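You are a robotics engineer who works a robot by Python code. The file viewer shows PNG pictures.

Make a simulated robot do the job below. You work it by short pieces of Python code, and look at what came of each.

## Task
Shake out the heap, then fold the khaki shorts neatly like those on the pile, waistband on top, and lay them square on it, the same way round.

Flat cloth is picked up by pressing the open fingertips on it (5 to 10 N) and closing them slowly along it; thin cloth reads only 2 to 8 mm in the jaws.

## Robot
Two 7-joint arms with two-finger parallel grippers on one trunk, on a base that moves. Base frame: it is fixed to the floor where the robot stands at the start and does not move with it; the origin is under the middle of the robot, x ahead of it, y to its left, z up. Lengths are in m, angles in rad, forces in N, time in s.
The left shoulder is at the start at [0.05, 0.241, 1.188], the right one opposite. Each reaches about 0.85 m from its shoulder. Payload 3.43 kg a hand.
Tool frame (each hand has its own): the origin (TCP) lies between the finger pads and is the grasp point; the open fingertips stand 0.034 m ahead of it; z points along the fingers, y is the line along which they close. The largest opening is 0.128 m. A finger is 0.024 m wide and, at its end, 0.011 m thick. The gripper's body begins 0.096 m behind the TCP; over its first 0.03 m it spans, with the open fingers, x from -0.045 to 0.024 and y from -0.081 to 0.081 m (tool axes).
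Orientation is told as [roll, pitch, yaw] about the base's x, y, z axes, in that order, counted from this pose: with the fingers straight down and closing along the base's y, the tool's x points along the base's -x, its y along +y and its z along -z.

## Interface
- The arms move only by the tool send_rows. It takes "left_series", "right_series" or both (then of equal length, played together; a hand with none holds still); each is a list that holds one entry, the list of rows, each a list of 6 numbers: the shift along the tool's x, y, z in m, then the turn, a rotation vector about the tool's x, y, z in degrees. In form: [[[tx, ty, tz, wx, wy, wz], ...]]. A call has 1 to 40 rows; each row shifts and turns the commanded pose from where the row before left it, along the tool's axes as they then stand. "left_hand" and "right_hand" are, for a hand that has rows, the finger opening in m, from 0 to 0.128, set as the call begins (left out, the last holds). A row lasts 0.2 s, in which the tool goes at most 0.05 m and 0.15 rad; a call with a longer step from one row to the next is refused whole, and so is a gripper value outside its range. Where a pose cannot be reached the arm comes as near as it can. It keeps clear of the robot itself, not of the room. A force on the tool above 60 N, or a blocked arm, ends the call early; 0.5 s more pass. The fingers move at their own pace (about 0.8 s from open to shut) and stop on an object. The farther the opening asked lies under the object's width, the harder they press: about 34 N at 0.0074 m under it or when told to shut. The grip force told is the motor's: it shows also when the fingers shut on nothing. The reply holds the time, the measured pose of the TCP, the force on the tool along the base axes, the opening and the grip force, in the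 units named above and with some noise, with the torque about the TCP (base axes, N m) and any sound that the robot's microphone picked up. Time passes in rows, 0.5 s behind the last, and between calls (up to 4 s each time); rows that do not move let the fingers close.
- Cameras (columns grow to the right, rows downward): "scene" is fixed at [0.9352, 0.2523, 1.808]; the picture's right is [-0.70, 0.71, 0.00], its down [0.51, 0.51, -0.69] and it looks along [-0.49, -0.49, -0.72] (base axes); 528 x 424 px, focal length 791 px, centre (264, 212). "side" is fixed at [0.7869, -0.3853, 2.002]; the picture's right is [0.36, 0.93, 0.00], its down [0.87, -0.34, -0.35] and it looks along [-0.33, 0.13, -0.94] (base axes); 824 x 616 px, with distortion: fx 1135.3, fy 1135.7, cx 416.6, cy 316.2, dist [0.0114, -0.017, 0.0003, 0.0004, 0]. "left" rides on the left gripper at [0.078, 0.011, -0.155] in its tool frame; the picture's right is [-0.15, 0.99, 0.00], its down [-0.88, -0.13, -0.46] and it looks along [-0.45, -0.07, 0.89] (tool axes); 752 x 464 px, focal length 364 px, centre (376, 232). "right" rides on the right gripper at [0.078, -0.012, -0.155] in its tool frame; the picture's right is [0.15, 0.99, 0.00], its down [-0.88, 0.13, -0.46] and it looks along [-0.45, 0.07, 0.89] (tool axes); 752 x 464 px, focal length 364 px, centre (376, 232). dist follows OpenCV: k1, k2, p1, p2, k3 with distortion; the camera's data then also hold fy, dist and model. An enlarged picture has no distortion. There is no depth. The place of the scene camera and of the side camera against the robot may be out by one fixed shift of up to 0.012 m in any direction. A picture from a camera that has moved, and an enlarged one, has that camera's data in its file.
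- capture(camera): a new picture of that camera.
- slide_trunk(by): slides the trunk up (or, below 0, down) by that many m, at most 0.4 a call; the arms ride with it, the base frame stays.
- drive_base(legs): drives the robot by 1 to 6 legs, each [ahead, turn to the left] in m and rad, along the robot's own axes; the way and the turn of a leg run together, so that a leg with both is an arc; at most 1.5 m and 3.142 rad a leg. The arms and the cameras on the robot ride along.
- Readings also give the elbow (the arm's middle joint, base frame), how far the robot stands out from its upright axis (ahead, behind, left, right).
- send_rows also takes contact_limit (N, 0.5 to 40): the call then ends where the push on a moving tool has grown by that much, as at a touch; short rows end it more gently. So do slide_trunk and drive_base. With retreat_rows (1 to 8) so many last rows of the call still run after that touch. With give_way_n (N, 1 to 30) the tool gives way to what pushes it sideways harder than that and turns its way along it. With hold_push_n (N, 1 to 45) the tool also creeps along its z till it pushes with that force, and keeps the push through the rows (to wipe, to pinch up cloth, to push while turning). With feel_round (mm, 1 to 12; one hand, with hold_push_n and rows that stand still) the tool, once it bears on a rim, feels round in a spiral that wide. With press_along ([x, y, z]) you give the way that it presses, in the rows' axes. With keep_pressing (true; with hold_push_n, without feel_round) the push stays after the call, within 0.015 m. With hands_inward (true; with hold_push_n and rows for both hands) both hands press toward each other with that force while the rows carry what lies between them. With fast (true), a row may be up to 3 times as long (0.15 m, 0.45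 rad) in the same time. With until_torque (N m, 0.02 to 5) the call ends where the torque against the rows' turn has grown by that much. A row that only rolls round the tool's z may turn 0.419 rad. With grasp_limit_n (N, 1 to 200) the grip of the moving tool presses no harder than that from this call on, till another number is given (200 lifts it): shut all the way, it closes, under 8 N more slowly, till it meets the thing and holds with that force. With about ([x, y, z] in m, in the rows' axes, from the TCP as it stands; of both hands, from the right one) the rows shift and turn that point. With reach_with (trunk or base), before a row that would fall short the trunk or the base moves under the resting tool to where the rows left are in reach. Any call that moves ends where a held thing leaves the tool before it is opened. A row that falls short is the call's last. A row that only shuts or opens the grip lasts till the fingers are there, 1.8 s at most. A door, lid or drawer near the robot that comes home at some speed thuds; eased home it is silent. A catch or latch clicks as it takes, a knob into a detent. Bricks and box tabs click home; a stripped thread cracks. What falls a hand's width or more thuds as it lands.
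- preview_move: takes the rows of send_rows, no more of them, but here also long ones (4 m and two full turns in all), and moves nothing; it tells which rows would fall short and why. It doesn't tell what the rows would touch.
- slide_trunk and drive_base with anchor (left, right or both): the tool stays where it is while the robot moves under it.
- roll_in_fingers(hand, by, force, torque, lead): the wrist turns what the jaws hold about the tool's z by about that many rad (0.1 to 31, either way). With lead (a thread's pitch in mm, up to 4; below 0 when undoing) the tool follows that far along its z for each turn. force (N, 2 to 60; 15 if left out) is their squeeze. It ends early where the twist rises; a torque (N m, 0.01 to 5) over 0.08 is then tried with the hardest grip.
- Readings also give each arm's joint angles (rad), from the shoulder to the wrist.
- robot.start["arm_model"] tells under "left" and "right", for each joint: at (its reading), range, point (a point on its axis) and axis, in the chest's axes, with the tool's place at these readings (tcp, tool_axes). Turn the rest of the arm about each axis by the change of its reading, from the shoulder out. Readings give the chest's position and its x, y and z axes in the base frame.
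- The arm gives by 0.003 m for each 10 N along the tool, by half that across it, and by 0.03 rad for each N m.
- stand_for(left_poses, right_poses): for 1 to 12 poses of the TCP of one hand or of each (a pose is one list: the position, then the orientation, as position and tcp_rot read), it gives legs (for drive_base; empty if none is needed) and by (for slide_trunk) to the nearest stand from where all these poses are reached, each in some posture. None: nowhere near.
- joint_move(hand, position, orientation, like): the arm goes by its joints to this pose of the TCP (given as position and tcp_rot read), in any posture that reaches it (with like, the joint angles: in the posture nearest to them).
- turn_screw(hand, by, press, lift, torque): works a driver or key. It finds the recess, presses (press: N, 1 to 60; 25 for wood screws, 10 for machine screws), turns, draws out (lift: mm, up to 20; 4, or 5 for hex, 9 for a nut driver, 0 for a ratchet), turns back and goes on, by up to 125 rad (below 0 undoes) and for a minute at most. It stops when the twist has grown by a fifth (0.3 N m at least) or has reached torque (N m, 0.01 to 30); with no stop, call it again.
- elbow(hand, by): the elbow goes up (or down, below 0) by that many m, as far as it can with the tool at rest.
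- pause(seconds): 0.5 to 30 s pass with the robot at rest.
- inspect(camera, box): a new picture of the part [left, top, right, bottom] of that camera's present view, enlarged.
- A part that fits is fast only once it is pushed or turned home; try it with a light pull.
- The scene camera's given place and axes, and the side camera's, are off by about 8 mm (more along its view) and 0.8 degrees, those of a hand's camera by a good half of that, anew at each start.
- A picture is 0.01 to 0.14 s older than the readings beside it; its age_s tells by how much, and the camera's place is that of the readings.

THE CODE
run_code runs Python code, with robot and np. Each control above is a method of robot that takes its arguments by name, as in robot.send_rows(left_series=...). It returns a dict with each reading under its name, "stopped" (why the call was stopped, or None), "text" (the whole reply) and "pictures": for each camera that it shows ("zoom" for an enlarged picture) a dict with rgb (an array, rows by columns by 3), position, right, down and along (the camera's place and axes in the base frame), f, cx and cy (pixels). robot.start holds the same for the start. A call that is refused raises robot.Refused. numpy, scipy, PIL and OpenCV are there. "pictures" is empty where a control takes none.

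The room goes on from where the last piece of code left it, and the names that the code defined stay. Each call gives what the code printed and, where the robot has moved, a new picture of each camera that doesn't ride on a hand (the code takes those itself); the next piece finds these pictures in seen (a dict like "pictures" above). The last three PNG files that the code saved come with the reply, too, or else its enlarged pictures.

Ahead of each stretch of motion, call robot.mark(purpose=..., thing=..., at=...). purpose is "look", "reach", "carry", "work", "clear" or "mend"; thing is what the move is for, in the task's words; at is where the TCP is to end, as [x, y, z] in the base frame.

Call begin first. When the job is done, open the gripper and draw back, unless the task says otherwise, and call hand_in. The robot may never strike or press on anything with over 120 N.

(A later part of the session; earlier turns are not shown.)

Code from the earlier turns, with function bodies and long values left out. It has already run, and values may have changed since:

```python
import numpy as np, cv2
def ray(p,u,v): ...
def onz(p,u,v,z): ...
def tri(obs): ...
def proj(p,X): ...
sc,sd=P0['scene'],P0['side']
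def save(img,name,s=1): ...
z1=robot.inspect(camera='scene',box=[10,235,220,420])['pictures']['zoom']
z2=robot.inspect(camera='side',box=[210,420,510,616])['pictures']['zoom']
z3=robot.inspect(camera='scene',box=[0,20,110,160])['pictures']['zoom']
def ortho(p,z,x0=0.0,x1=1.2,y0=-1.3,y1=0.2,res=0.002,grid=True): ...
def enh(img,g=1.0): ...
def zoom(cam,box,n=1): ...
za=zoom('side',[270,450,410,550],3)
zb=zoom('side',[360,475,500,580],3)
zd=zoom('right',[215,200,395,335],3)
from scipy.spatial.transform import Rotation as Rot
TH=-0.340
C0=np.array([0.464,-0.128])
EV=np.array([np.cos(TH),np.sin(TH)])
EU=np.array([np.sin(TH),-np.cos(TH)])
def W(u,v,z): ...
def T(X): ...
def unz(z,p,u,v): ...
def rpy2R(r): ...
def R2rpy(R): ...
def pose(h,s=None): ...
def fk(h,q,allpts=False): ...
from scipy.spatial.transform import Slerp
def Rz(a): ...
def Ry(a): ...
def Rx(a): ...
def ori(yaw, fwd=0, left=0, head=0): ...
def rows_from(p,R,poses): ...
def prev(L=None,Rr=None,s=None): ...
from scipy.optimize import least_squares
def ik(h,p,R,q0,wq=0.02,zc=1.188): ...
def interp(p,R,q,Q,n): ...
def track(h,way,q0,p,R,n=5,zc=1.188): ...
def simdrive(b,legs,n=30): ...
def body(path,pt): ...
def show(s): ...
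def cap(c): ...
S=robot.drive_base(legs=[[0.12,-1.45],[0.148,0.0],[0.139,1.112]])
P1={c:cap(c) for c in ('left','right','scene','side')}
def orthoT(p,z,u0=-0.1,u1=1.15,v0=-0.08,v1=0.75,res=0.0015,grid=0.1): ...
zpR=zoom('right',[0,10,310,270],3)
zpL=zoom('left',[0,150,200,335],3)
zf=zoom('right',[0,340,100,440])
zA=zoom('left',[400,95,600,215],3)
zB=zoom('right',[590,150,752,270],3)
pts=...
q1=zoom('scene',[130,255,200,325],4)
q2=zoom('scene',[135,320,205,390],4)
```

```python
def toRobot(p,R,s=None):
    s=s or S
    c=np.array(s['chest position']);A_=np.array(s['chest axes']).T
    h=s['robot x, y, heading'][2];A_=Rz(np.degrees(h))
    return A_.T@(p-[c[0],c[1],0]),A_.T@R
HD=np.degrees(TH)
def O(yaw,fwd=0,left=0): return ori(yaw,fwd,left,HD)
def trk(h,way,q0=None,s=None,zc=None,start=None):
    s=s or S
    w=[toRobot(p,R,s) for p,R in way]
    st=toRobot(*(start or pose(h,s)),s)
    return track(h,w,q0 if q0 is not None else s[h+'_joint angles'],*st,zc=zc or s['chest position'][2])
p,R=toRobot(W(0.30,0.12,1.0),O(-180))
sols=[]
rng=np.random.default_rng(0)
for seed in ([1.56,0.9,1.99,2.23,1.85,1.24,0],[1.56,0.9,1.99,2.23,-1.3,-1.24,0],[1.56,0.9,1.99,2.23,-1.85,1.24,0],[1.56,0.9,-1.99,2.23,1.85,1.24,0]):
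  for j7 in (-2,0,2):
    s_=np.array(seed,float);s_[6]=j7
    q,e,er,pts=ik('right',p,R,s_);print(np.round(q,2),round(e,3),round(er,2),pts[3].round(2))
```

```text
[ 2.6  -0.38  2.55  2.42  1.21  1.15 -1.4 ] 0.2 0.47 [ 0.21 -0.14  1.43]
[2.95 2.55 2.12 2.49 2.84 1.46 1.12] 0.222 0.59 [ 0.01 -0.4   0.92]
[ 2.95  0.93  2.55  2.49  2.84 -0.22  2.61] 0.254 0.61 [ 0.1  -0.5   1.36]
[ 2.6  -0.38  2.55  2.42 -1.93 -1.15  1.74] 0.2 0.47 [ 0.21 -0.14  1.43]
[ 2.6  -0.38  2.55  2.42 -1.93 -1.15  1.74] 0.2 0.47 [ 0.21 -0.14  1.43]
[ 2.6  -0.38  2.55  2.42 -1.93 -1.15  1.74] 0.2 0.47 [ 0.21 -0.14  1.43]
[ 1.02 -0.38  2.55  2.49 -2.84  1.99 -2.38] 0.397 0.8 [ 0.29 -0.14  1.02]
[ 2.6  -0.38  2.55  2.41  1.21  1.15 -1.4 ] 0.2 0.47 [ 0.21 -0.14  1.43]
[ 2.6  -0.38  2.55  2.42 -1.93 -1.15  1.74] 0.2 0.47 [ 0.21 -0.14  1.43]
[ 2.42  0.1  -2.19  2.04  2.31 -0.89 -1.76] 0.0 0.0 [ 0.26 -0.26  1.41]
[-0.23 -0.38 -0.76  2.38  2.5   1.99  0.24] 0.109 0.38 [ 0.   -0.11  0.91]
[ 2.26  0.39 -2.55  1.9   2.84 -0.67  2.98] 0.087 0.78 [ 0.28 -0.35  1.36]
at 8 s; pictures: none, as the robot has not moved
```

```python
for seed in ([1.56,0.9,-1.99,2.23,-1.85,1.24,0],[1.56,0.9,-1.99,2.23,1.3,-1.24,0]):
  for j7 in (-2,0,2):
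    s_=np.array(seed,float);s_[6]=j7
    q,e,er,pts=ik('right',p,R,s_);print(np.round(q,2),round(e,3),round(er,2),pts[3].round(2))
Rway=[(W(0.235,0.118,0.825),O(-180)),(W(0.35,0.14,1.05),O(-135)),(W(0.47,0.2,1.3),O(-90,30)),(W(0.3,0.4,1.3),O(-45,50,10)),(W(0.06,0.47,1.2),O(0,55,35)),(W(0.3,0.48,1.0),O(0,42,15)),(W(0.60,0.48,0.84),O(0,25,0))]
Lway=[(W(0.07,0.15,0.86),O(90,0,-25)),(W(0.08,0.16,1.05),O(90)),(W(0.10,0.2,1.3),O(90,30)),(W(0.05,0.14,1.3),O(135,10,0)),(W(0.06,0.10,1.2),O(180,0,0)),(W(0.3,0.10,1.0),O(180,0,-25)),(W(0.60,0.10,0.84),O(180,0,-45))]
q0,_,_,_=ik('right',p,R,np.array([1.56,0.9,-1.99,2.23,-1.85,1.24,1.5]))
trk('right',Rway,q0,start=(W(0.30,0.12,1.0),O(-180)))
trk('left',[(W(0.115,0.155,0.825),O(90))]+Lway)
```

```text
[ 2.92 -0.38 -2.55  2.08 -2.84 -0.65 -2.7 ] 0.01 0.02 [ 0.13 -0.12  1.46]
[ 1.93  0.31 -1.74  2.04 -1.29  1.37  1.67] 0.0 0.0 [ 0.33 -0.32  1.29]
[ 1.79  0.32 -1.62  2.04 -1.37  1.5   1.71] 0.0 0.0 [ 0.34 -0.32  1.25]
[ 1.84  0.32 -1.66  2.04  1.8  -1.45 -1.44] 0.0 0.0 [ 0.34 -0.32  1.27]
[ 1.75  0.32 -1.57  2.04  1.74 -1.54 -1.42] 0.0 0.0 [ 0.35 -0.32  1.24]
[ 2.26  0.39 -2.55  1.9   2.84 -0.67  2.98] 0.087 0.78 [ 0.28 -0.35  1.36]
right [0.319  0.0442 0.825 ] q [ 1.51  0.05 -1.92  1.79 -1.72  1.24  1.78] err 0.000 0.00 elb [ 0.36 -0.24  1.16] wr [0.32 0.04 1.06]
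right [ 0.3413 -0.0708  1.05  ] q [ 1.87  0.49 -1.55  2.05 -1.26  1.59  0.77] err 0.000 0.00 elb [ 0.32 -0.37  1.27] wr [ 0.34 -0.07  1.29]
right [ 0.4015 -0.1907  1.3   ] q [ 2.23  0.75 -1.22  1.86 -1.33  1.96 -0.39] err 0.000 0.00 elb [ 0.24 -0.44  1.34] wr [ 0.28 -0.19  1.5 ]
right [ 0.6012 -0.0203  1.3   ] q [ 2.09  0.27 -1.44  1.39 -1.86  1.44 -1.21] err 0.000 0.00 elb [ 0.31 -0.31  1.34] wr [ 0.42 -0.05  1.45]
right [0.6707 0.2199 1.2   ] q [ 1.86 -0.38 -1.54  0.61 -1.95  0.91 -1.97] err 0.000 0.00 elb [ 0.32 -0.11  1.27] wr [0.49 0.13 1.33]
right [ 0.6812 -0.0201  1.    ] q [ 1.66  0.28 -1.77  1.31 -2.05  0.91 -1.88] err 0.000 0.00 elb [ 0.35 -0.31  1.21] wr [ 0.53 -0.07  1.17]
right [ 0.6818 -0.3201  0.84  ] q [ 1.44  0.62 -1.82  1.   -1.69  0.84 -2.66] err 0.000 0.00 elb [ 0.31 -0.41  1.15] wr [ 0.58 -0.32  1.05]
left [0.3558 0.1642 0.825 ] q [ 1.54  0.74 -1.98  2.09 -1.82  1.21 -0.16] err 0.000 0.00 elb [0.29 0.44 1.17] wr [0.36 0.16 1.06]
left [0.3507 0.2092 0.86  ] q [ 1.51  1.23 -1.92  2.14 -1.5   0.91 -0.77] err 0.000 0.00 elb [0.17 0.53 1.17] wr [0.35 0.31 1.07]
left [0.3607 0.1992 1.05  ] q [ 2.    0.91 -1.72  2.14 -1.24  1.6  -0.35] err 0.000 0.00 elb [0.24 0.47 1.27] wr [0.36 0.2  1.29]
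left [0.4008 0.1793 1.3   ] q [ 2.43  0.75 -1.47  1.86 -1.24  1.81 -0.41] err 0.000 0.00 elb [0.21 0.44 1.37] wr [0.28 0.18 1.5 ]
left [0.3407 0.2292 1.3   ] q [ 2.56  0.82 -1.63  1.73 -0.9   1.99  0.26] err 0.000 0.00 elb [0.18 0.45 1.38] wr [0.3  0.23 1.53]
left [0.3007 0.2191 1.2   ] q [ 2.58  0.91 -1.84  2.04 -0.79  1.79  1.13] err 0.000 0.00 elb [0.16 0.48 1.36] wr [0.3  0.22 1.44]
left [ 0.3012 -0.0209  1.    ] q [ 2.12  0.44 -1.99  2.25 -1.31  0.71  1.67] err 0.000 0.00 elb [0.3  0.36 1.33] wr [0.3  0.08 1.21]
left [ 0.3018 -0.3209  0.84  ] q [ 1.46 -0.38 -2.08  1.34 -1.97  0.34  2.07] err 0.000 0.00 elb [0.33 0.11 1.15] wr [ 0.3  -0.15  1.01]
at 8 s; pictures: none, as the robot has not moved
```

```python
from scipy.interpolate import CubicSpline, PchipInterpolator
from scipy.spatial.transform import RotationSpline
def curve(h,way,s=None):
    p0,Q0=pose(h,s);ps=np.array([p0]+[w[0] for w in way]);Rs=Rot.from_matrix([Q0]+[w[1] for w in way])
    d=np.array([max(np.linalg.norm(ps[i+1]-ps[i])/0.05,(Rs[i].inv()*Rs[i+1]).magnitude()/0.15,1e-3) for i in range(len(way))])
    return ps,Rs,d
def plan(L=None,R=None,speed=0.8,n=None,ease=True,s=None,lim=1.0):
    cs={h:curve(h,w,s) for h,w in (('left',L),('right',R)) if w}
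    same=len({len(c[2]) for c in cs.values()})==1
    if same: dd=np.max([c[2] for c in cs.values()],0)
    fs={}
    for h,(ps,Rs,d) in cs.items():
        d=dd if same else d
        t=np.r_[0,np.cumsum(d)]/d.sum()
        fs[h]=(PchipInterpolator(t,ps),Slerp(t,Rs),d.sum())
    N=n or max(1,int(np.ceil(max(f[2] for f in fs.values())/speed)))
    while True:
        w=np.ones(N)
        if ease and N>=4: w[0]=w[-1]=0.5
        if ease and N>=8: w[0]=w[-1]=0.35;w[1]=w[-2]=0.75
        tt=np.clip(np.cumsum(w)/w.sum(),0,1)
        out={h:rows_from(*pose(h,s),[(f[0](t),f[1](t).as_matrix()) for t in tt]) for h,f in fs.items()}
        ok=all(np.linalg.norm(np.array(r)[:,:3],axis=1).max()<0.0495*lim and np.linalg.norm(np.array(r)[:,3:],axis=1).max()<8.5*lim for r in out.values())
        if ok: return out
        N+=1
def pv(L=None,R=None,**k):
    out=plan(L,R,**k);print('rows',len(list(out.values())[0]))
    try: print(robot.preview_move(**{h+'_series':[r] for h,r in out.items()})['text'])
    except robot.Refused as e: print('REFUSED',e)
def go(L=None,R=None,lw=None,rw=None,speed=0.8,n=None,ease=True,tail=0,check=True,**kw):
    global S
    out=plan(L,R,speed,n,ease)
    args={h+'_series':[r+[[0.]*6]*tail] for h,r in out.items()}
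    if check:
        t=robot.preview_move(**args)['text']
        if 'every row is in reach' not in t: print('NOT RUN:',t);return None
    if lw is not None: args['left_hand']=lw
    if rw is not None: args['right_hand']=rw
    S=robot.send_rows(**args,**kw);show(S);return S
tB=W(0.116,0.152,0.91)
robot.mark(purpose='reach',thing='waistband corner of the khaki shorts',at=tB.tolist())
if go(L=[(W(0.2,0.135,1.05),O(50)),(tB,O(90))],lw=0.06):
    tA=W(0.37,0.11,0.99)
    robot.mark(purpose='reach',thing='other waistband corner of the khaki shorts',at=tA.tolist())
    S=robot.joint_move(hand='right',position=tA.tolist(),orientation=R2rpy(O(-180)).tolist(),like=[1.8,0.45,-1.66,2.1,-1.35,1.44,1.6]);show(S)
P2={c:cap(c) for c in ('left','right')}
save(P2['left']['rgb'],'l.png',1.5);save(P2['right']['rgb'],'r.png',1.5)
```

```text
stopped None t 11.0 base [0.183, -0.323, -0.342] [ 0.2775 -0.1999] chest [0.1818, -0.3235, 1.1883]
left T [0.1158 0.1517 0.9094] rot [ 0.1 -0.3 70.6] F [-0.4, -0.3, 1.6] w 0.0597 g 0.1 q [1.731, 0.778, -1.906, 2.189, -1.604, 1.33, -0.171]
right T [0.6083 0.092  1.1259] rot [  0.    0.  -19.8] F [0.5, -0.3, 0.6] w 0.1281 g 0.1 q [-0.042, 1.95, 0.529, 2.201, -0.979, 1.702, -2.358]
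stopped None t 16.1 base [0.183, -0.323, -0.342] [ 0.2775 -0.1999] chest [0.1817, -0.3235, 1.1871]
left T [0.1161 0.1517 0.91  ] rot [ 0.1 -0.3 70.5] F [0.3, 0.3, 1.2] w 0.0597 g 0.0 q [1.745, 0.777, -1.915, 2.19, -1.597, 1.325, -0.171]
right T [0.3703 0.1102 0.9899] rot [  0.    0.  160.4] F [0.3, -0.2, 0.2] w 0.1281 g 0.1 q [1.773, 0.567, -1.625, 2.232, -1.401, 1.51, 1.653]
at 16 s; pictures: scene, side, l.png, r.png
```

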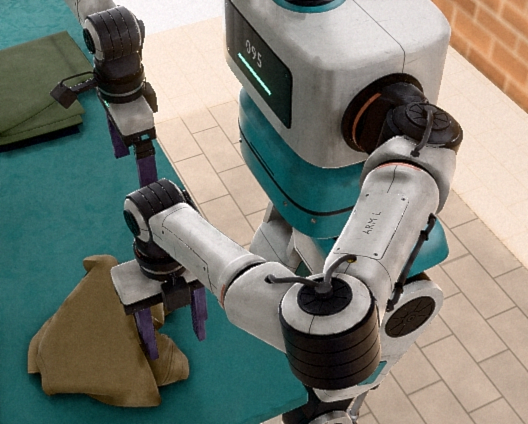

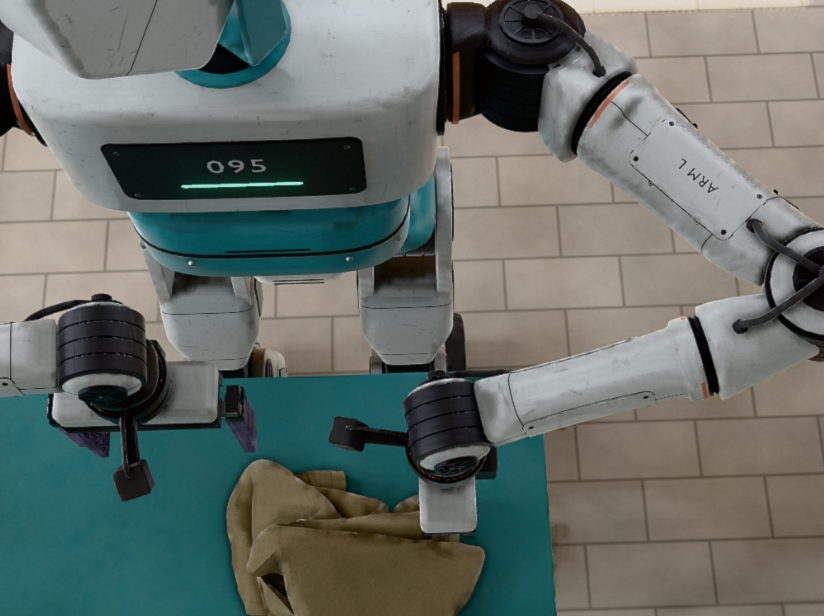

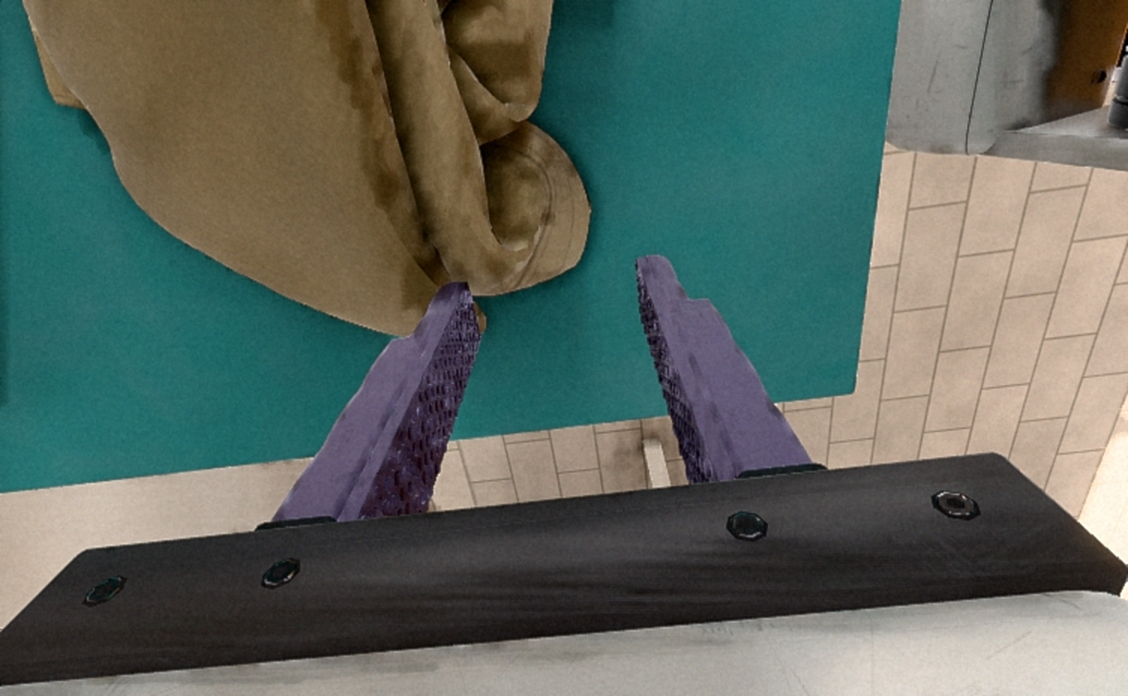

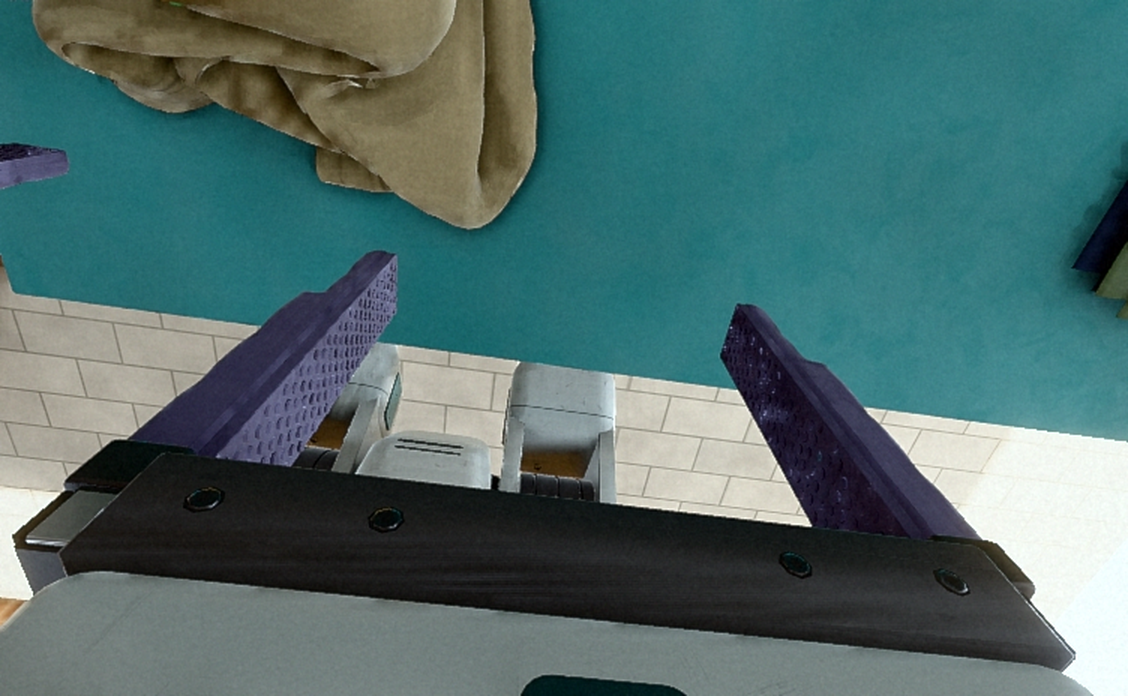

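```python
def teal(img):
    f=cv2.GaussianBlur(img.astype(np.float32),(0,0),0.8)
    return (f[...,1]+f[...,2]*0.6-1.6*f[...,0])/(f.sum(-1)+20)
def edgepts(p,which,rng_,z=0.795,n=25):
    t=teal(p['rgb']);out=[];H,Wd=t.shape
    for a_ in np.linspace(*rng_,n):
        if which=='front': Pa,Pb=W(a_,0.03,z),W(a_,-0.03,z)
        else: Pa,Pb=W(0.03,a_,z),W(-0.03,a_,z)
        ua,ub=proj(p,Pa),proj(p,Pb)
        if (Pa-p['position'])@p['along']<0.05: continue
        ss=np.linspace(0,1,200);uv=ua+(ub-ua)*ss[:,None]
        ok=(uv[:,0]>2)&(uv[:,0]<Wd-2)&(uv[:,1]>2)&(uv[:,1]<H-2)
        if ok.sum()<120: continue
        uv=uv[ok]
        val=cv2.remap(t,(uv[:,0:1]-0.5).astype(np.float32),(uv[:,1:2]-0.5).astype(np.float32),cv2.INTER_LINEAR)[:,0]
        if val[:10].mean()<0.3 or val[-10:].mean()>0.05 or val[-10:].mean()<-0.2: continue
        g=cv2.GaussianBlur(p['rgb'].astype(np.float32),(0,0),0.6)[...,0]
        r=cv2.remap(g,(uv[:,0:1]-0.5).astype(np.float32),(uv[:,1:2]-0.5).astype(np.float32),cv2.INTER_LINEAR)[:,0]
        i0=np.argmax(val<0.15);st=np.linalg.norm(uv[1]-uv[0]);k=max(3,int(3/st))
        if i0-k<0 or i0+k>=len(r): continue
        mid=(r[i0-k]+r[i0+k])/2;i=i0-k+np.argmax(r[i0-k:i0+k+1]>mid)
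        out.append(uv[i])
    return np.array(out)
ED=[]
for nm,cam,p,wh,rg in [('sc','scene',sc,'front',(0.03,1.1)),('sd','side',sd,'front',(0.02,0.55)),('sd','side',sd,'left',(0.02,0.25)),
    ('l1','left',P1['left'],'front',(0.2,0.75)),('l1','left',P1['left'],'left',(0.05,0.35)),('r1','right',P1['right'],'front',(0.17,0.8)),('r1','right',P1['right'],'left',(0.33,0.42)),
    ('l2','left',P2['left'],'front',(0.01,0.2)),('l2','left',P2['left'],'left',(0.01,0.45)),('r2','right',P2['right'],'front',(0.03,0.75))]:
    e=edgepts(p,wh,rg);ED.append((cam,p,wh,e))
    if len(e):
        tt=np.array([T(onz(p,u,v,0.795)) for u,v in e]);print(nm,wh,len(e),tt[[0,len(e)//2,-1],:2].round(4).tolist())
zl2=zoom('left',[270,50,440,225],3);zr2=zoom('right',[40,20,300,160],3);zr2b=zoom('right',[660,130,752,230],3)
save(enh(zl2['rgb']),'a.png',1.8);save(enh(zr2['rgb']),'b.png',1.8);save(enh(zr2b['rgb'],0.7),'c.png',1)
```

```text
sc front 12 [[0.03, -0.0032], [0.2975, -0.002], [0.5204, -0.0011]]
sd front 25 [[0.02, 0.0024], [0.285, 0.003], [0.55, 0.0033]]
sd left 25 [[-0.0141, 0.0199], [-0.0141, 0.1349], [-0.0138, 0.2499]]
l1 front 22 [[0.2458, -0.0068], [0.4979, -0.0085], [0.75, -0.01]]
l1 left 20 [[-0.0006, 0.05], [0.0003, 0.175], [0.0019, 0.2875]]
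r1 front 24 [[0.17, 0.0026], [0.485, -0.0011], [0.7738, -0.0035]]
r1 left 25 [[0.0107, 0.3301], [0.0113, 0.3751], [0.0119, 0.4201]]
l2 front 24 [[0.01, -0.0037], [0.105, -0.0043], [0.1921, -0.0046]]
l2 left 18 [[0.0003, 0.01], [0.0261, 0.3033], [0.0052, 0.45]]
r2 front 16 [[0.03, -0.0033], [0.39, -0.0058], [0.75, -0.0083]]
at 16 s; pictures: a.png, b.png, c.png
```

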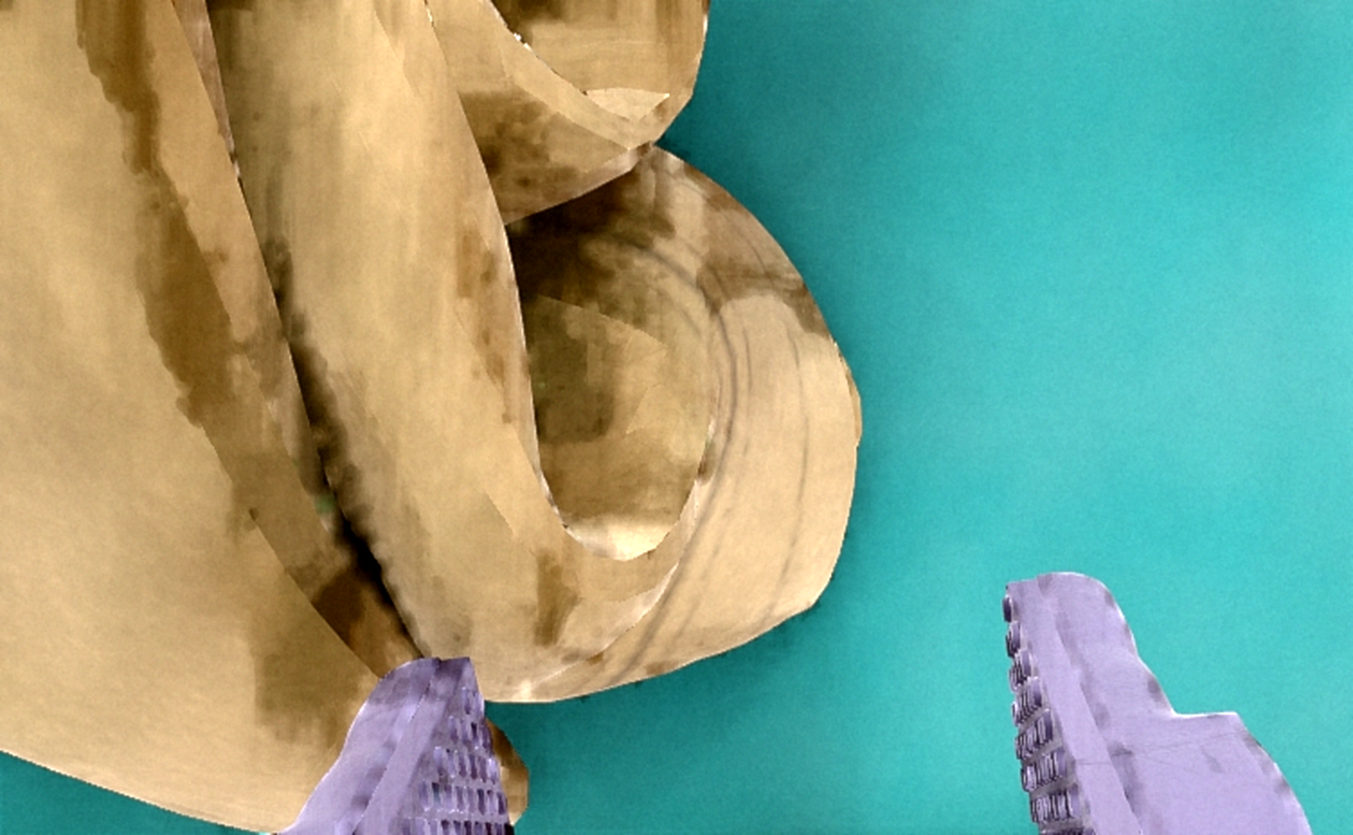

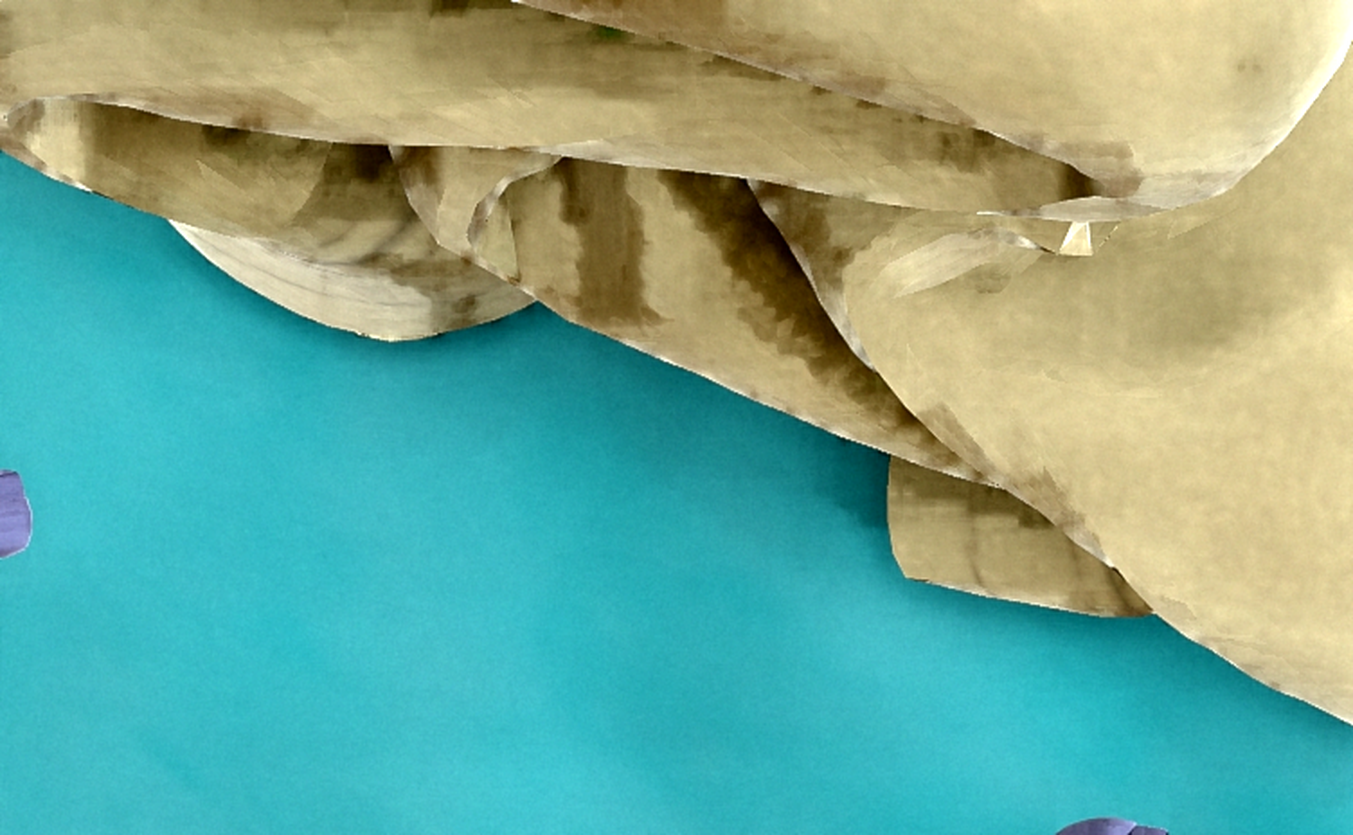

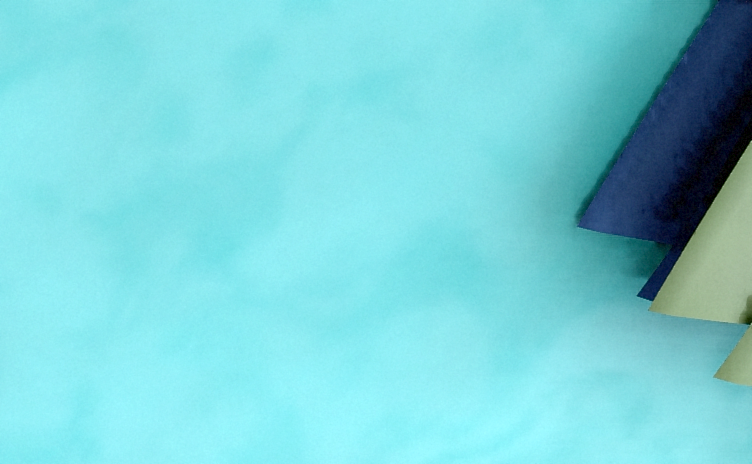

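```python
CAMS=['left','right','scene','side'];CAL={c:np.zeros(6) for c in CAMS}
def corr(p,cam,x=None):
    x=CAL[cam] if x is None else x
    M=np.array([p['right'],p['down'],p['along']]).T
    U_,_,V_=np.linalg.svd(M);M=U_@V_
    M2=M@Rot.from_rotvec(x[:3]).as_matrix()
    q=dict(p);q['position']=np.array(p['position'])+M@x[3:];q['right'],q['down'],q['along']=M2.T;return q
k=1/1.8
OBS={'A':[('left',zA,443*k,122*k),('right',zB,683*k,168*k),('right',zd,672/1.5,243/1.5),('side',za,432,135),('scene',q1,533/1.5,473/1.5),('right',zr2,905*k,577*k)],
'B':[('left',zA,1090*k,213*k),('right',zB,1098*k,380*k),('right',zd,970/1.5,472/1.5),('side',zb,556,152),('scene',q2,(1335-792)/1.5,540/1.5),('left',zl2,812*k,607*k)],
'Bp':[('left',zA,975*k,184*k),('right',zB,1030*k,342*k),('right',zd,928/1.5,433/1.5),('left',zl2,858*k,447*k)],
'wr':[('right',zpR,0,57*k),('scene',z3,200,31)],'wl':[('right',zpR,567*k,103*k),('scene',z3,298,169)],
'leg1':[('right',zpR,862*k,323*k),('left',zpL,250*k,82*k),('scene',z3,257.5,281),('right',zr2b,714,378)],
'leg2':[('right',zpR,913*k,360*k),('left',zpL,345*k,105*k),('scene',z3,250,307.5),('right',zr2b,649,311)],
'navy':[('right',zpR,944*k,386*k),('left',zpL,435*k,124*k),('scene',z3,242,340),('right',zr2b,579,227)],
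'navy1':[('right',zpR,896*k,349*k),('left',zpL,346*k,97*k),('scene',z3,250,314),('right',zr2b,637,297)]}
names=list(OBS)
X0=np.concatenate([tri([o[1:] for o in OBS[n]])[0] for n in names])
def res(x):
    cal={c:x[6*i:6*i+6] for i,c in enumerate(CAMS)};zt,du,dv,da=x[24:28];r=[]
    for c in CAMS:
        sr,st=(0.005,0.003) if c in('left','right') else (0.009,0.008)
        r+=list(cal[c][:3]/sr)+list(cal[c][3:]/st)
    for i,n in enumerate(names):
        X=x[28+3*i:31+3*i]
        for c,p,u,v in OBS[n]:
            o,d=ray(corr(p,c,cal[c]),u,v);e=(X-o)-d*((X-o)@d);r+=list(e/0.001)
    for c,p,wh,e in ED:
        pc=corr(p,c,cal[c])
        for u,v in e[::3]:
            t=T(onz(pc,u,v,zt))
            r.append(((t[1]-dv-da*t[0]) if wh=='front' else (t[0]-du+da*t[1]))/0.0012)
    return np.array(r)
sol=least_squares(res,np.r_[np.zeros(24),0.795,0,0,0,X0],loss='soft_l1',x_scale=0.01)
x=sol.x
for i,c in enumerate(CAMS): CAL[c]=x[6*i:6*i+6];print(c,CAL[c])
print('table',x[24:28],'rms',np.sqrt(np.mean(sol.fun**2)),np.sort(np.abs(sol.fun))[-8:])
for i,n in enumerate(names): print(n,T(x[28+3*i:31+3*i]))
```

```text
left [ 0.0009 -0.0013 -0.0054  0.0029  0.0007  0.0048]
right [-0.0013  0.0046 -0.0041 -0.0009 -0.0016 -0.0046]
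scene [0.0023 0.0006 0.0048 0.0001 0.0004 0.0031]
side [ 0.0033 -0.0091  0.0051 -0.0049 -0.0016 -0.0057]
table [ 0.7951  0.0018 -0.0033 -0.003 ] rms 1.3653279304240074 [ 1.1382  1.5304  1.6017  1.6494  1.7762  1.808   2.4423 18.4846]
A [0.2215 0.108  0.8083]
B [0.1025 0.1441 0.7975]
Bp [0.1255 0.1349 0.8015]
wr [1.031  0.0529 0.8237]
wl [0.8422 0.0394 0.8205]
leg1 [0.7396 0.0998 0.8186]
leg2 [0.7207 0.1111 0.8147]
navy [0.711  0.123  0.7992]
navy1 [0.7301 0.1108 0.8021]
at 16 s; pictures: none, as the robot has not moved
```

```python
ZT=0.795
def curve3(p1,c1,p2,c2):
    c2=np.array(c2,float);t=np.linspace(0,len(c2)-1,200);d2=np.c_[np.interp(t,range(len(c2)),c2[:,0]),np.interp(t,range(len(c2)),c2[:,1])]
    for u,v in c1:
        rs=[tri([(p1,u,v),(p2,*w)]) for w in d2];i=np.argmin([r[1][0] for r in rs]);print(T(rs[i][0]),round(rs[i][1][0],4),i)
cl=corr(zl2,'left');cq=corr(q2,'scene');cz=corr(zA,'left');cd=corr(zd,'right')
thick=[(725*k,440*k),(705*k,500*k),(685*k,560*k),(655*k,630*k),(625*k,672*k)]
curve3(cl,thick,cz,np.array([(840,385),(880,340),(930,324),(990,330),(1040,348),(1090,372),(1132,398)])*k)
print();curve3(cl,thick,cq,(np.array([(1197,175),(1207,250),(1203,350),(1185,460),(1150,530),(1095,590)])-[792,0])/1.5)
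print();curve3(cl,[(560*k,520*k),(600*k,553*k),(640*k,556*k),(680*k,515*k),(705*k,460*k)],cz,np.array([(985,355),(1040,385),(1068,420),(1070,465),(1040,497),(990,505)])*k)
```

```text
[0.138  0.152  0.8331] 0.0 88
[0.1284 0.1566 0.825 ] 0.0 109
[0.1206 0.1607 0.8258] 0.0 139
[0.1122 0.1662 0.8291] 0.0 177
[0.1024 0.1733 0.8174] 0.0 195

[0.1364 0.1525 0.826 ] 0.0 58
[0.1278 0.1568 0.8229] 0.0 82
[0.1202 0.1608 0.8243] 0.0 97
[0.1102 0.167  0.8231] 0.0 122
[0.1046 0.1724 0.8235] 0.0 144

[0.1419 0.1686 0.875 ] 0.0 154
[0.1368 0.1653 0.8723] 0.0 119
[0.1326 0.1623 0.8614] 0.0 84
[0.1335 0.158  0.8493] 0.0 35
[0.1394 0.154  0.8474] 0.0 7
at 16 s; pictures: none, as the robot has not moved
```

```python
Z6=[[0.]*6]
def still(hands,n,**kw):
    global S
    S=robot.send_rows(**{h+'_series':[Z6*n] for h in hands},**kw);show(S);return S
Rb=O(90,2.5,0)
def tipat(u,v,z,R): return W(u,v,z)-R[:,2]*0.034
pB=tipat(0.114,0.150,ZT+0.005,Rb)
robot.mark(purpose='reach',thing='waistband corner of the khaki shorts',at=pB.tolist())
go(L=[(tipat(0.114,0.122,0.862,Rb),Rb),(tipat(0.114,0.121,0.838,Rb),Rb),(tipat(0.114,0.140,0.815,Rb),Rb),(pB,Rb)],n=9)
still(['left'],4,hold_push_n=7,keep_pressing=True);print(S['text'][-400:])
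zl=zoom('left',[250,90,530,290]);save(zl['rgb'],'a.png',1.5)
save(zoom('scene',[110,300,230,410])['rgb'],'b.png',1.5)
```

```text
stopped None t 18.3 base [0.1829, -0.3229, -0.342] [ 0.2775 -0.2   ] chest [0.1809, -0.3234, 1.1882]
left T [0.1145 0.1487 0.8378] rot [-3.1  0.5 70.5] F [-3.3, 2.4, 11.8] w 0.0593 g 0.1 q [1.595, 0.763, -2.025, 2.18, -1.874, 1.19, -0.086]
right T [0.3703 0.1095 0.9899] rot [ -0.1   0.1 160.5] F [0.3, -0.1, 0.1] w 0.1281 g 0.1 q [1.772, 0.567, -1.627, 2.232, -1.407, 1.508, 1.651]
stopped None t 19.4 base [0.183, -0.323, -0.342] [ 0.2775 -0.1999] chest [0.1812, -0.3235, 1.188]
left T [0.1142 0.1487 0.8383] rot [-3.   0.6 70.5] F [-1.9, 0.3, 7.3] w 0.0597 g 0.0 q [1.597, 0.764, -2.025, 2.18, -1.869, 1.19, -0.091]
right T [0.3703 0.1098 0.99  ] rot [ -0.1   0.  160.5] F [0.4, -0.2, -0.1] w 0.1281 g 0.0 q [1.772, 0.567, -1.627, 2.232, -1.405, 1.508, 1.651]
 0.567, -1.627, 2.232, -1.405, 1.508, 1.651]
right_elbow: [0.348, -0.798, 1.241]
left joints allow a turn about the tool's z of: [2.967, -3.142]
trunk travel left (down, up): [-0.359, 0.042]
robot x, y, heading: [0.183, -0.323, -0.342]
stands out: [0.41, 0.28, 0.51, 0.45]
chest position: [0.1812, -0.3235, 1.188]
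chest axes: [[0.9414, -0.3374, 0.0006], [0.3374, 0.9414, 0.0002], [-0.0006, 0.0, 1.0]]
at 19 s; pictures: scene, side, a.png, b.png
```

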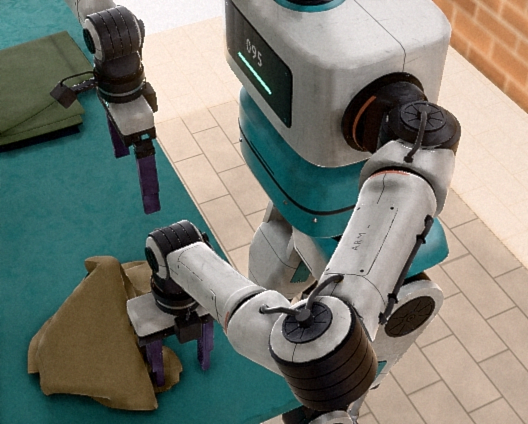

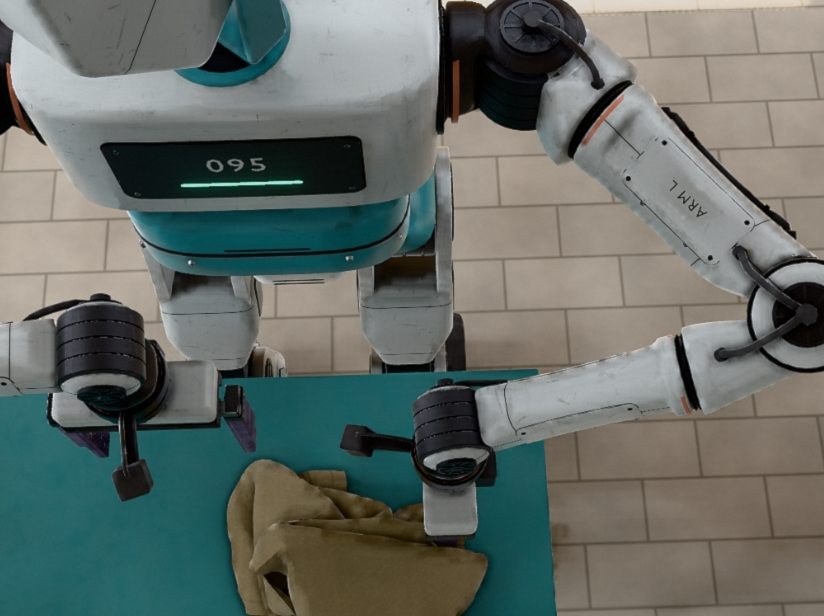

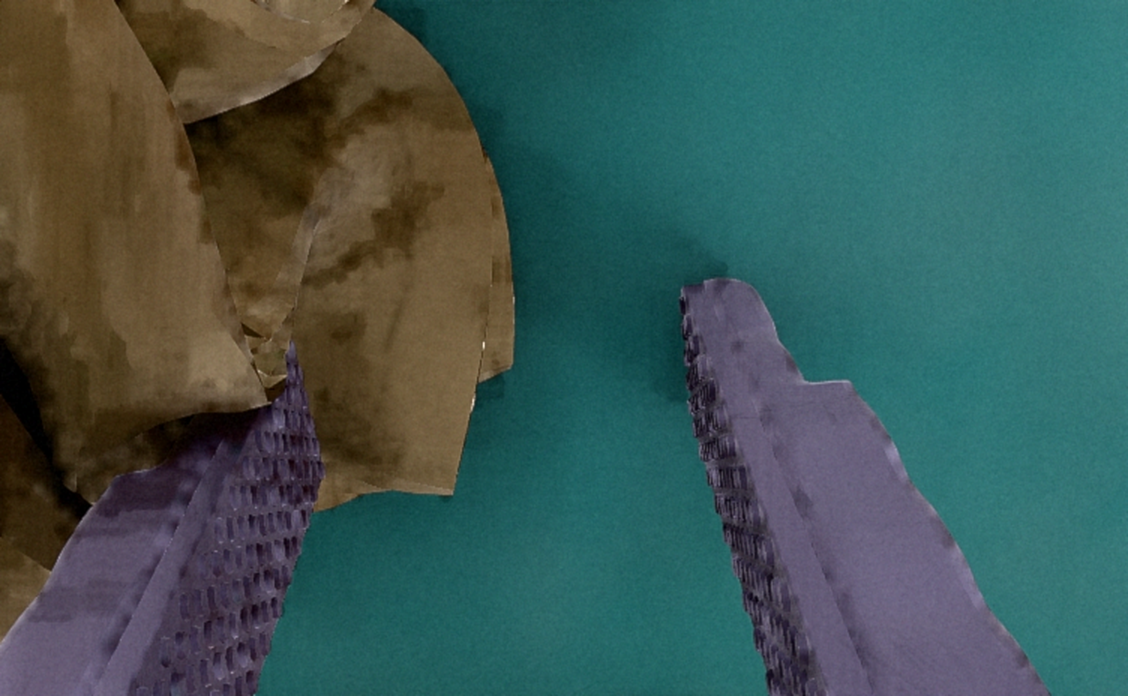

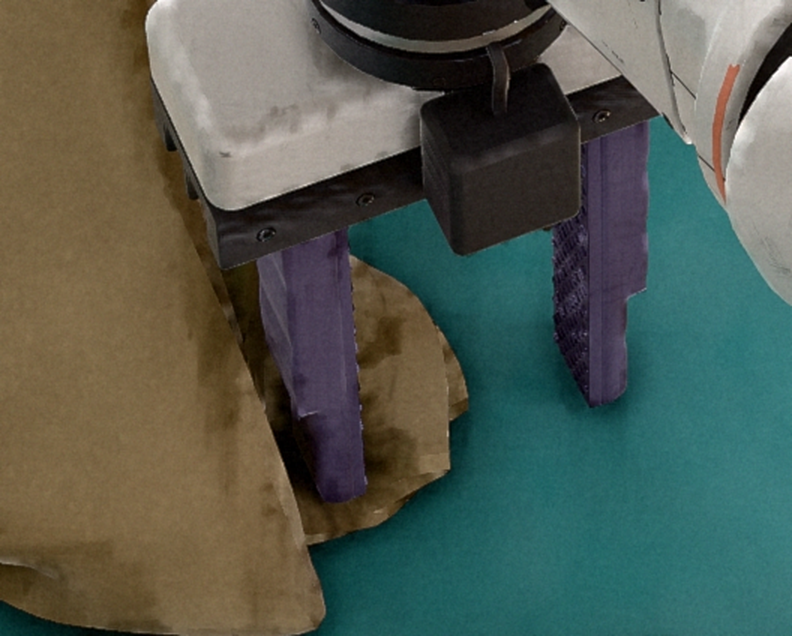

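```python
za2=zoom('left',[310,110,420,230],4);save(enh(za2['rgb'],0.8),'a.png',1.8)
zs2=zoom('scene',[145,335,205,395],6);save(enh(zs2['rgb'],0.8),'b.png',1.8)
zr3=zoom('right',[30,20,180,112],4);save(enh(zr3['rgb'],0.8),'c.png',1.8)
```

```text
at 19 s; pictures: a.png, b.png, c.png
```

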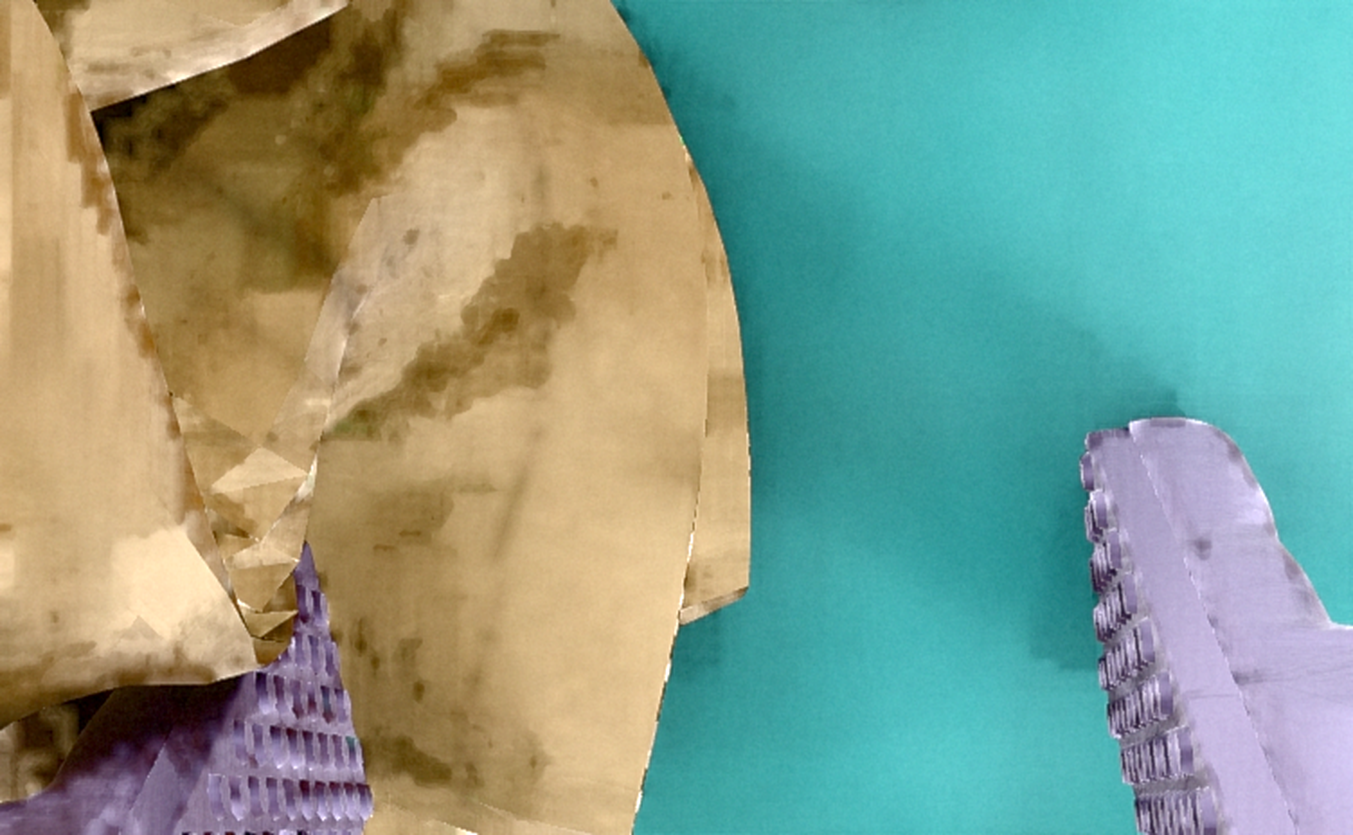

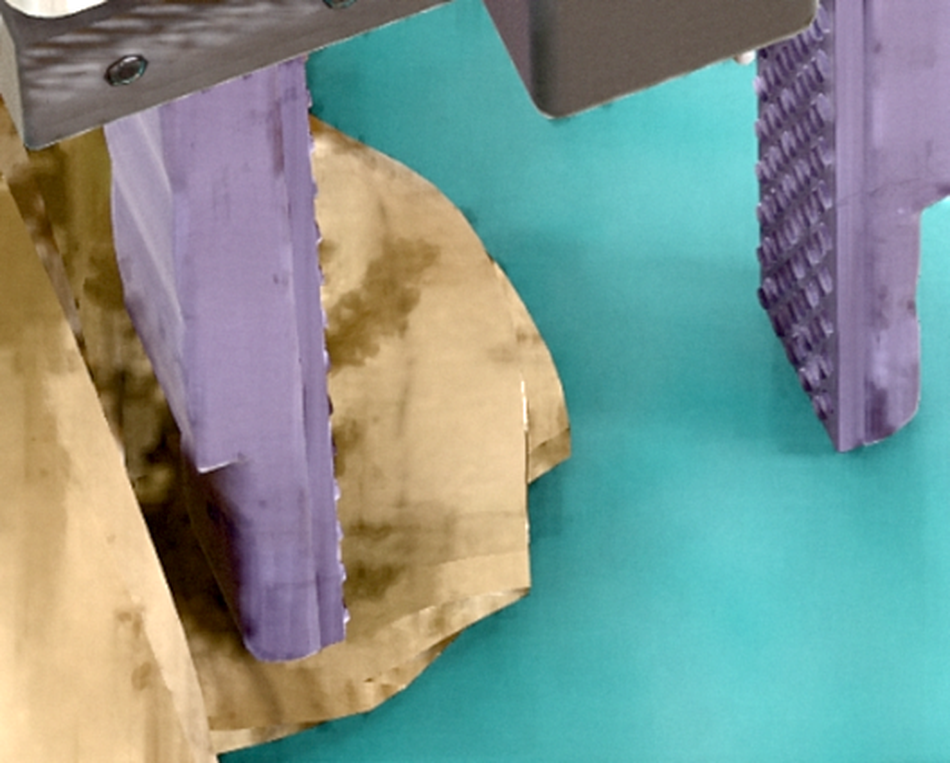

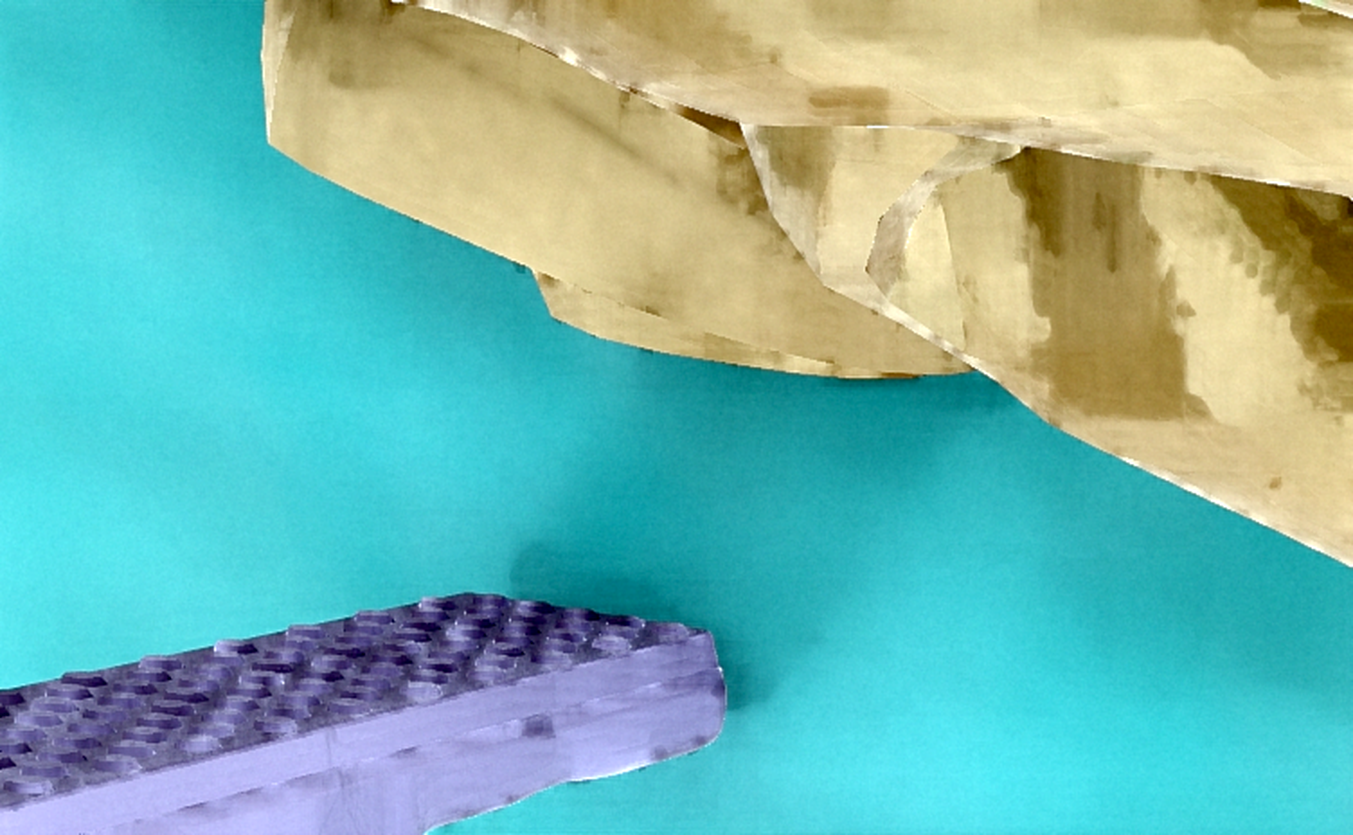

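```python
print(T(tri([(corr(zl,'left'),453/1.5,494/1.5),(corr(zs2,'scene'),530/1.8,590/1.8),(corr(zr3,'right'),268/1.8,143/1.8)])[0]))
print(T(tri([(corr(zl,'left'),513/1.5,368/1.5),(corr(zs2,'scene'),570/1.8,458/1.8),(corr(zr3,'right'),553/1.8,317/1.8)])[0]))
still(['left'],8,hold_push_n=7,left_hand=0.0,grasp_limit_n=40)
zl=zoom('left',[250,90,530,290]);save(enh(zl['rgb'],0.8),'a.png',1.5)
save(enh(zoom('scene',[135,325,215,405],3)['rgb'],0.8),'b.png',1.5)
save(enh(zoom('right',[30,20,180,112],3)['rgb'],0.8),'c.png',1.5)
```

```text
[0.0982 0.1584 0.8071]
[0.1164 0.1465 0.8006]
stopped None t 22.2 base [0.183, -0.323, -0.342] [ 0.2775 -0.1999] chest [0.1814, -0.3235, 1.188]
left T [0.1144 0.1505 0.8399] rot [-3.   0.3 70.5] F [0.8, -0.6, 7.9] w 0.0103 g 32.4 q [1.599, 0.761, -2.019, 2.176, -1.864, 1.199, -0.091]
right T [0.3703 0.1099 0.99  ] rot [ -0.1   0.  160.5] F [0.4, -0.4, 0.0] w 0.1281 g 0.1 q [1.772, 0.567, -1.627, 2.232, -1.405, 1.508, 1.651]
at 22 s; pictures: scene, side, a.png, b.png, c.png
```

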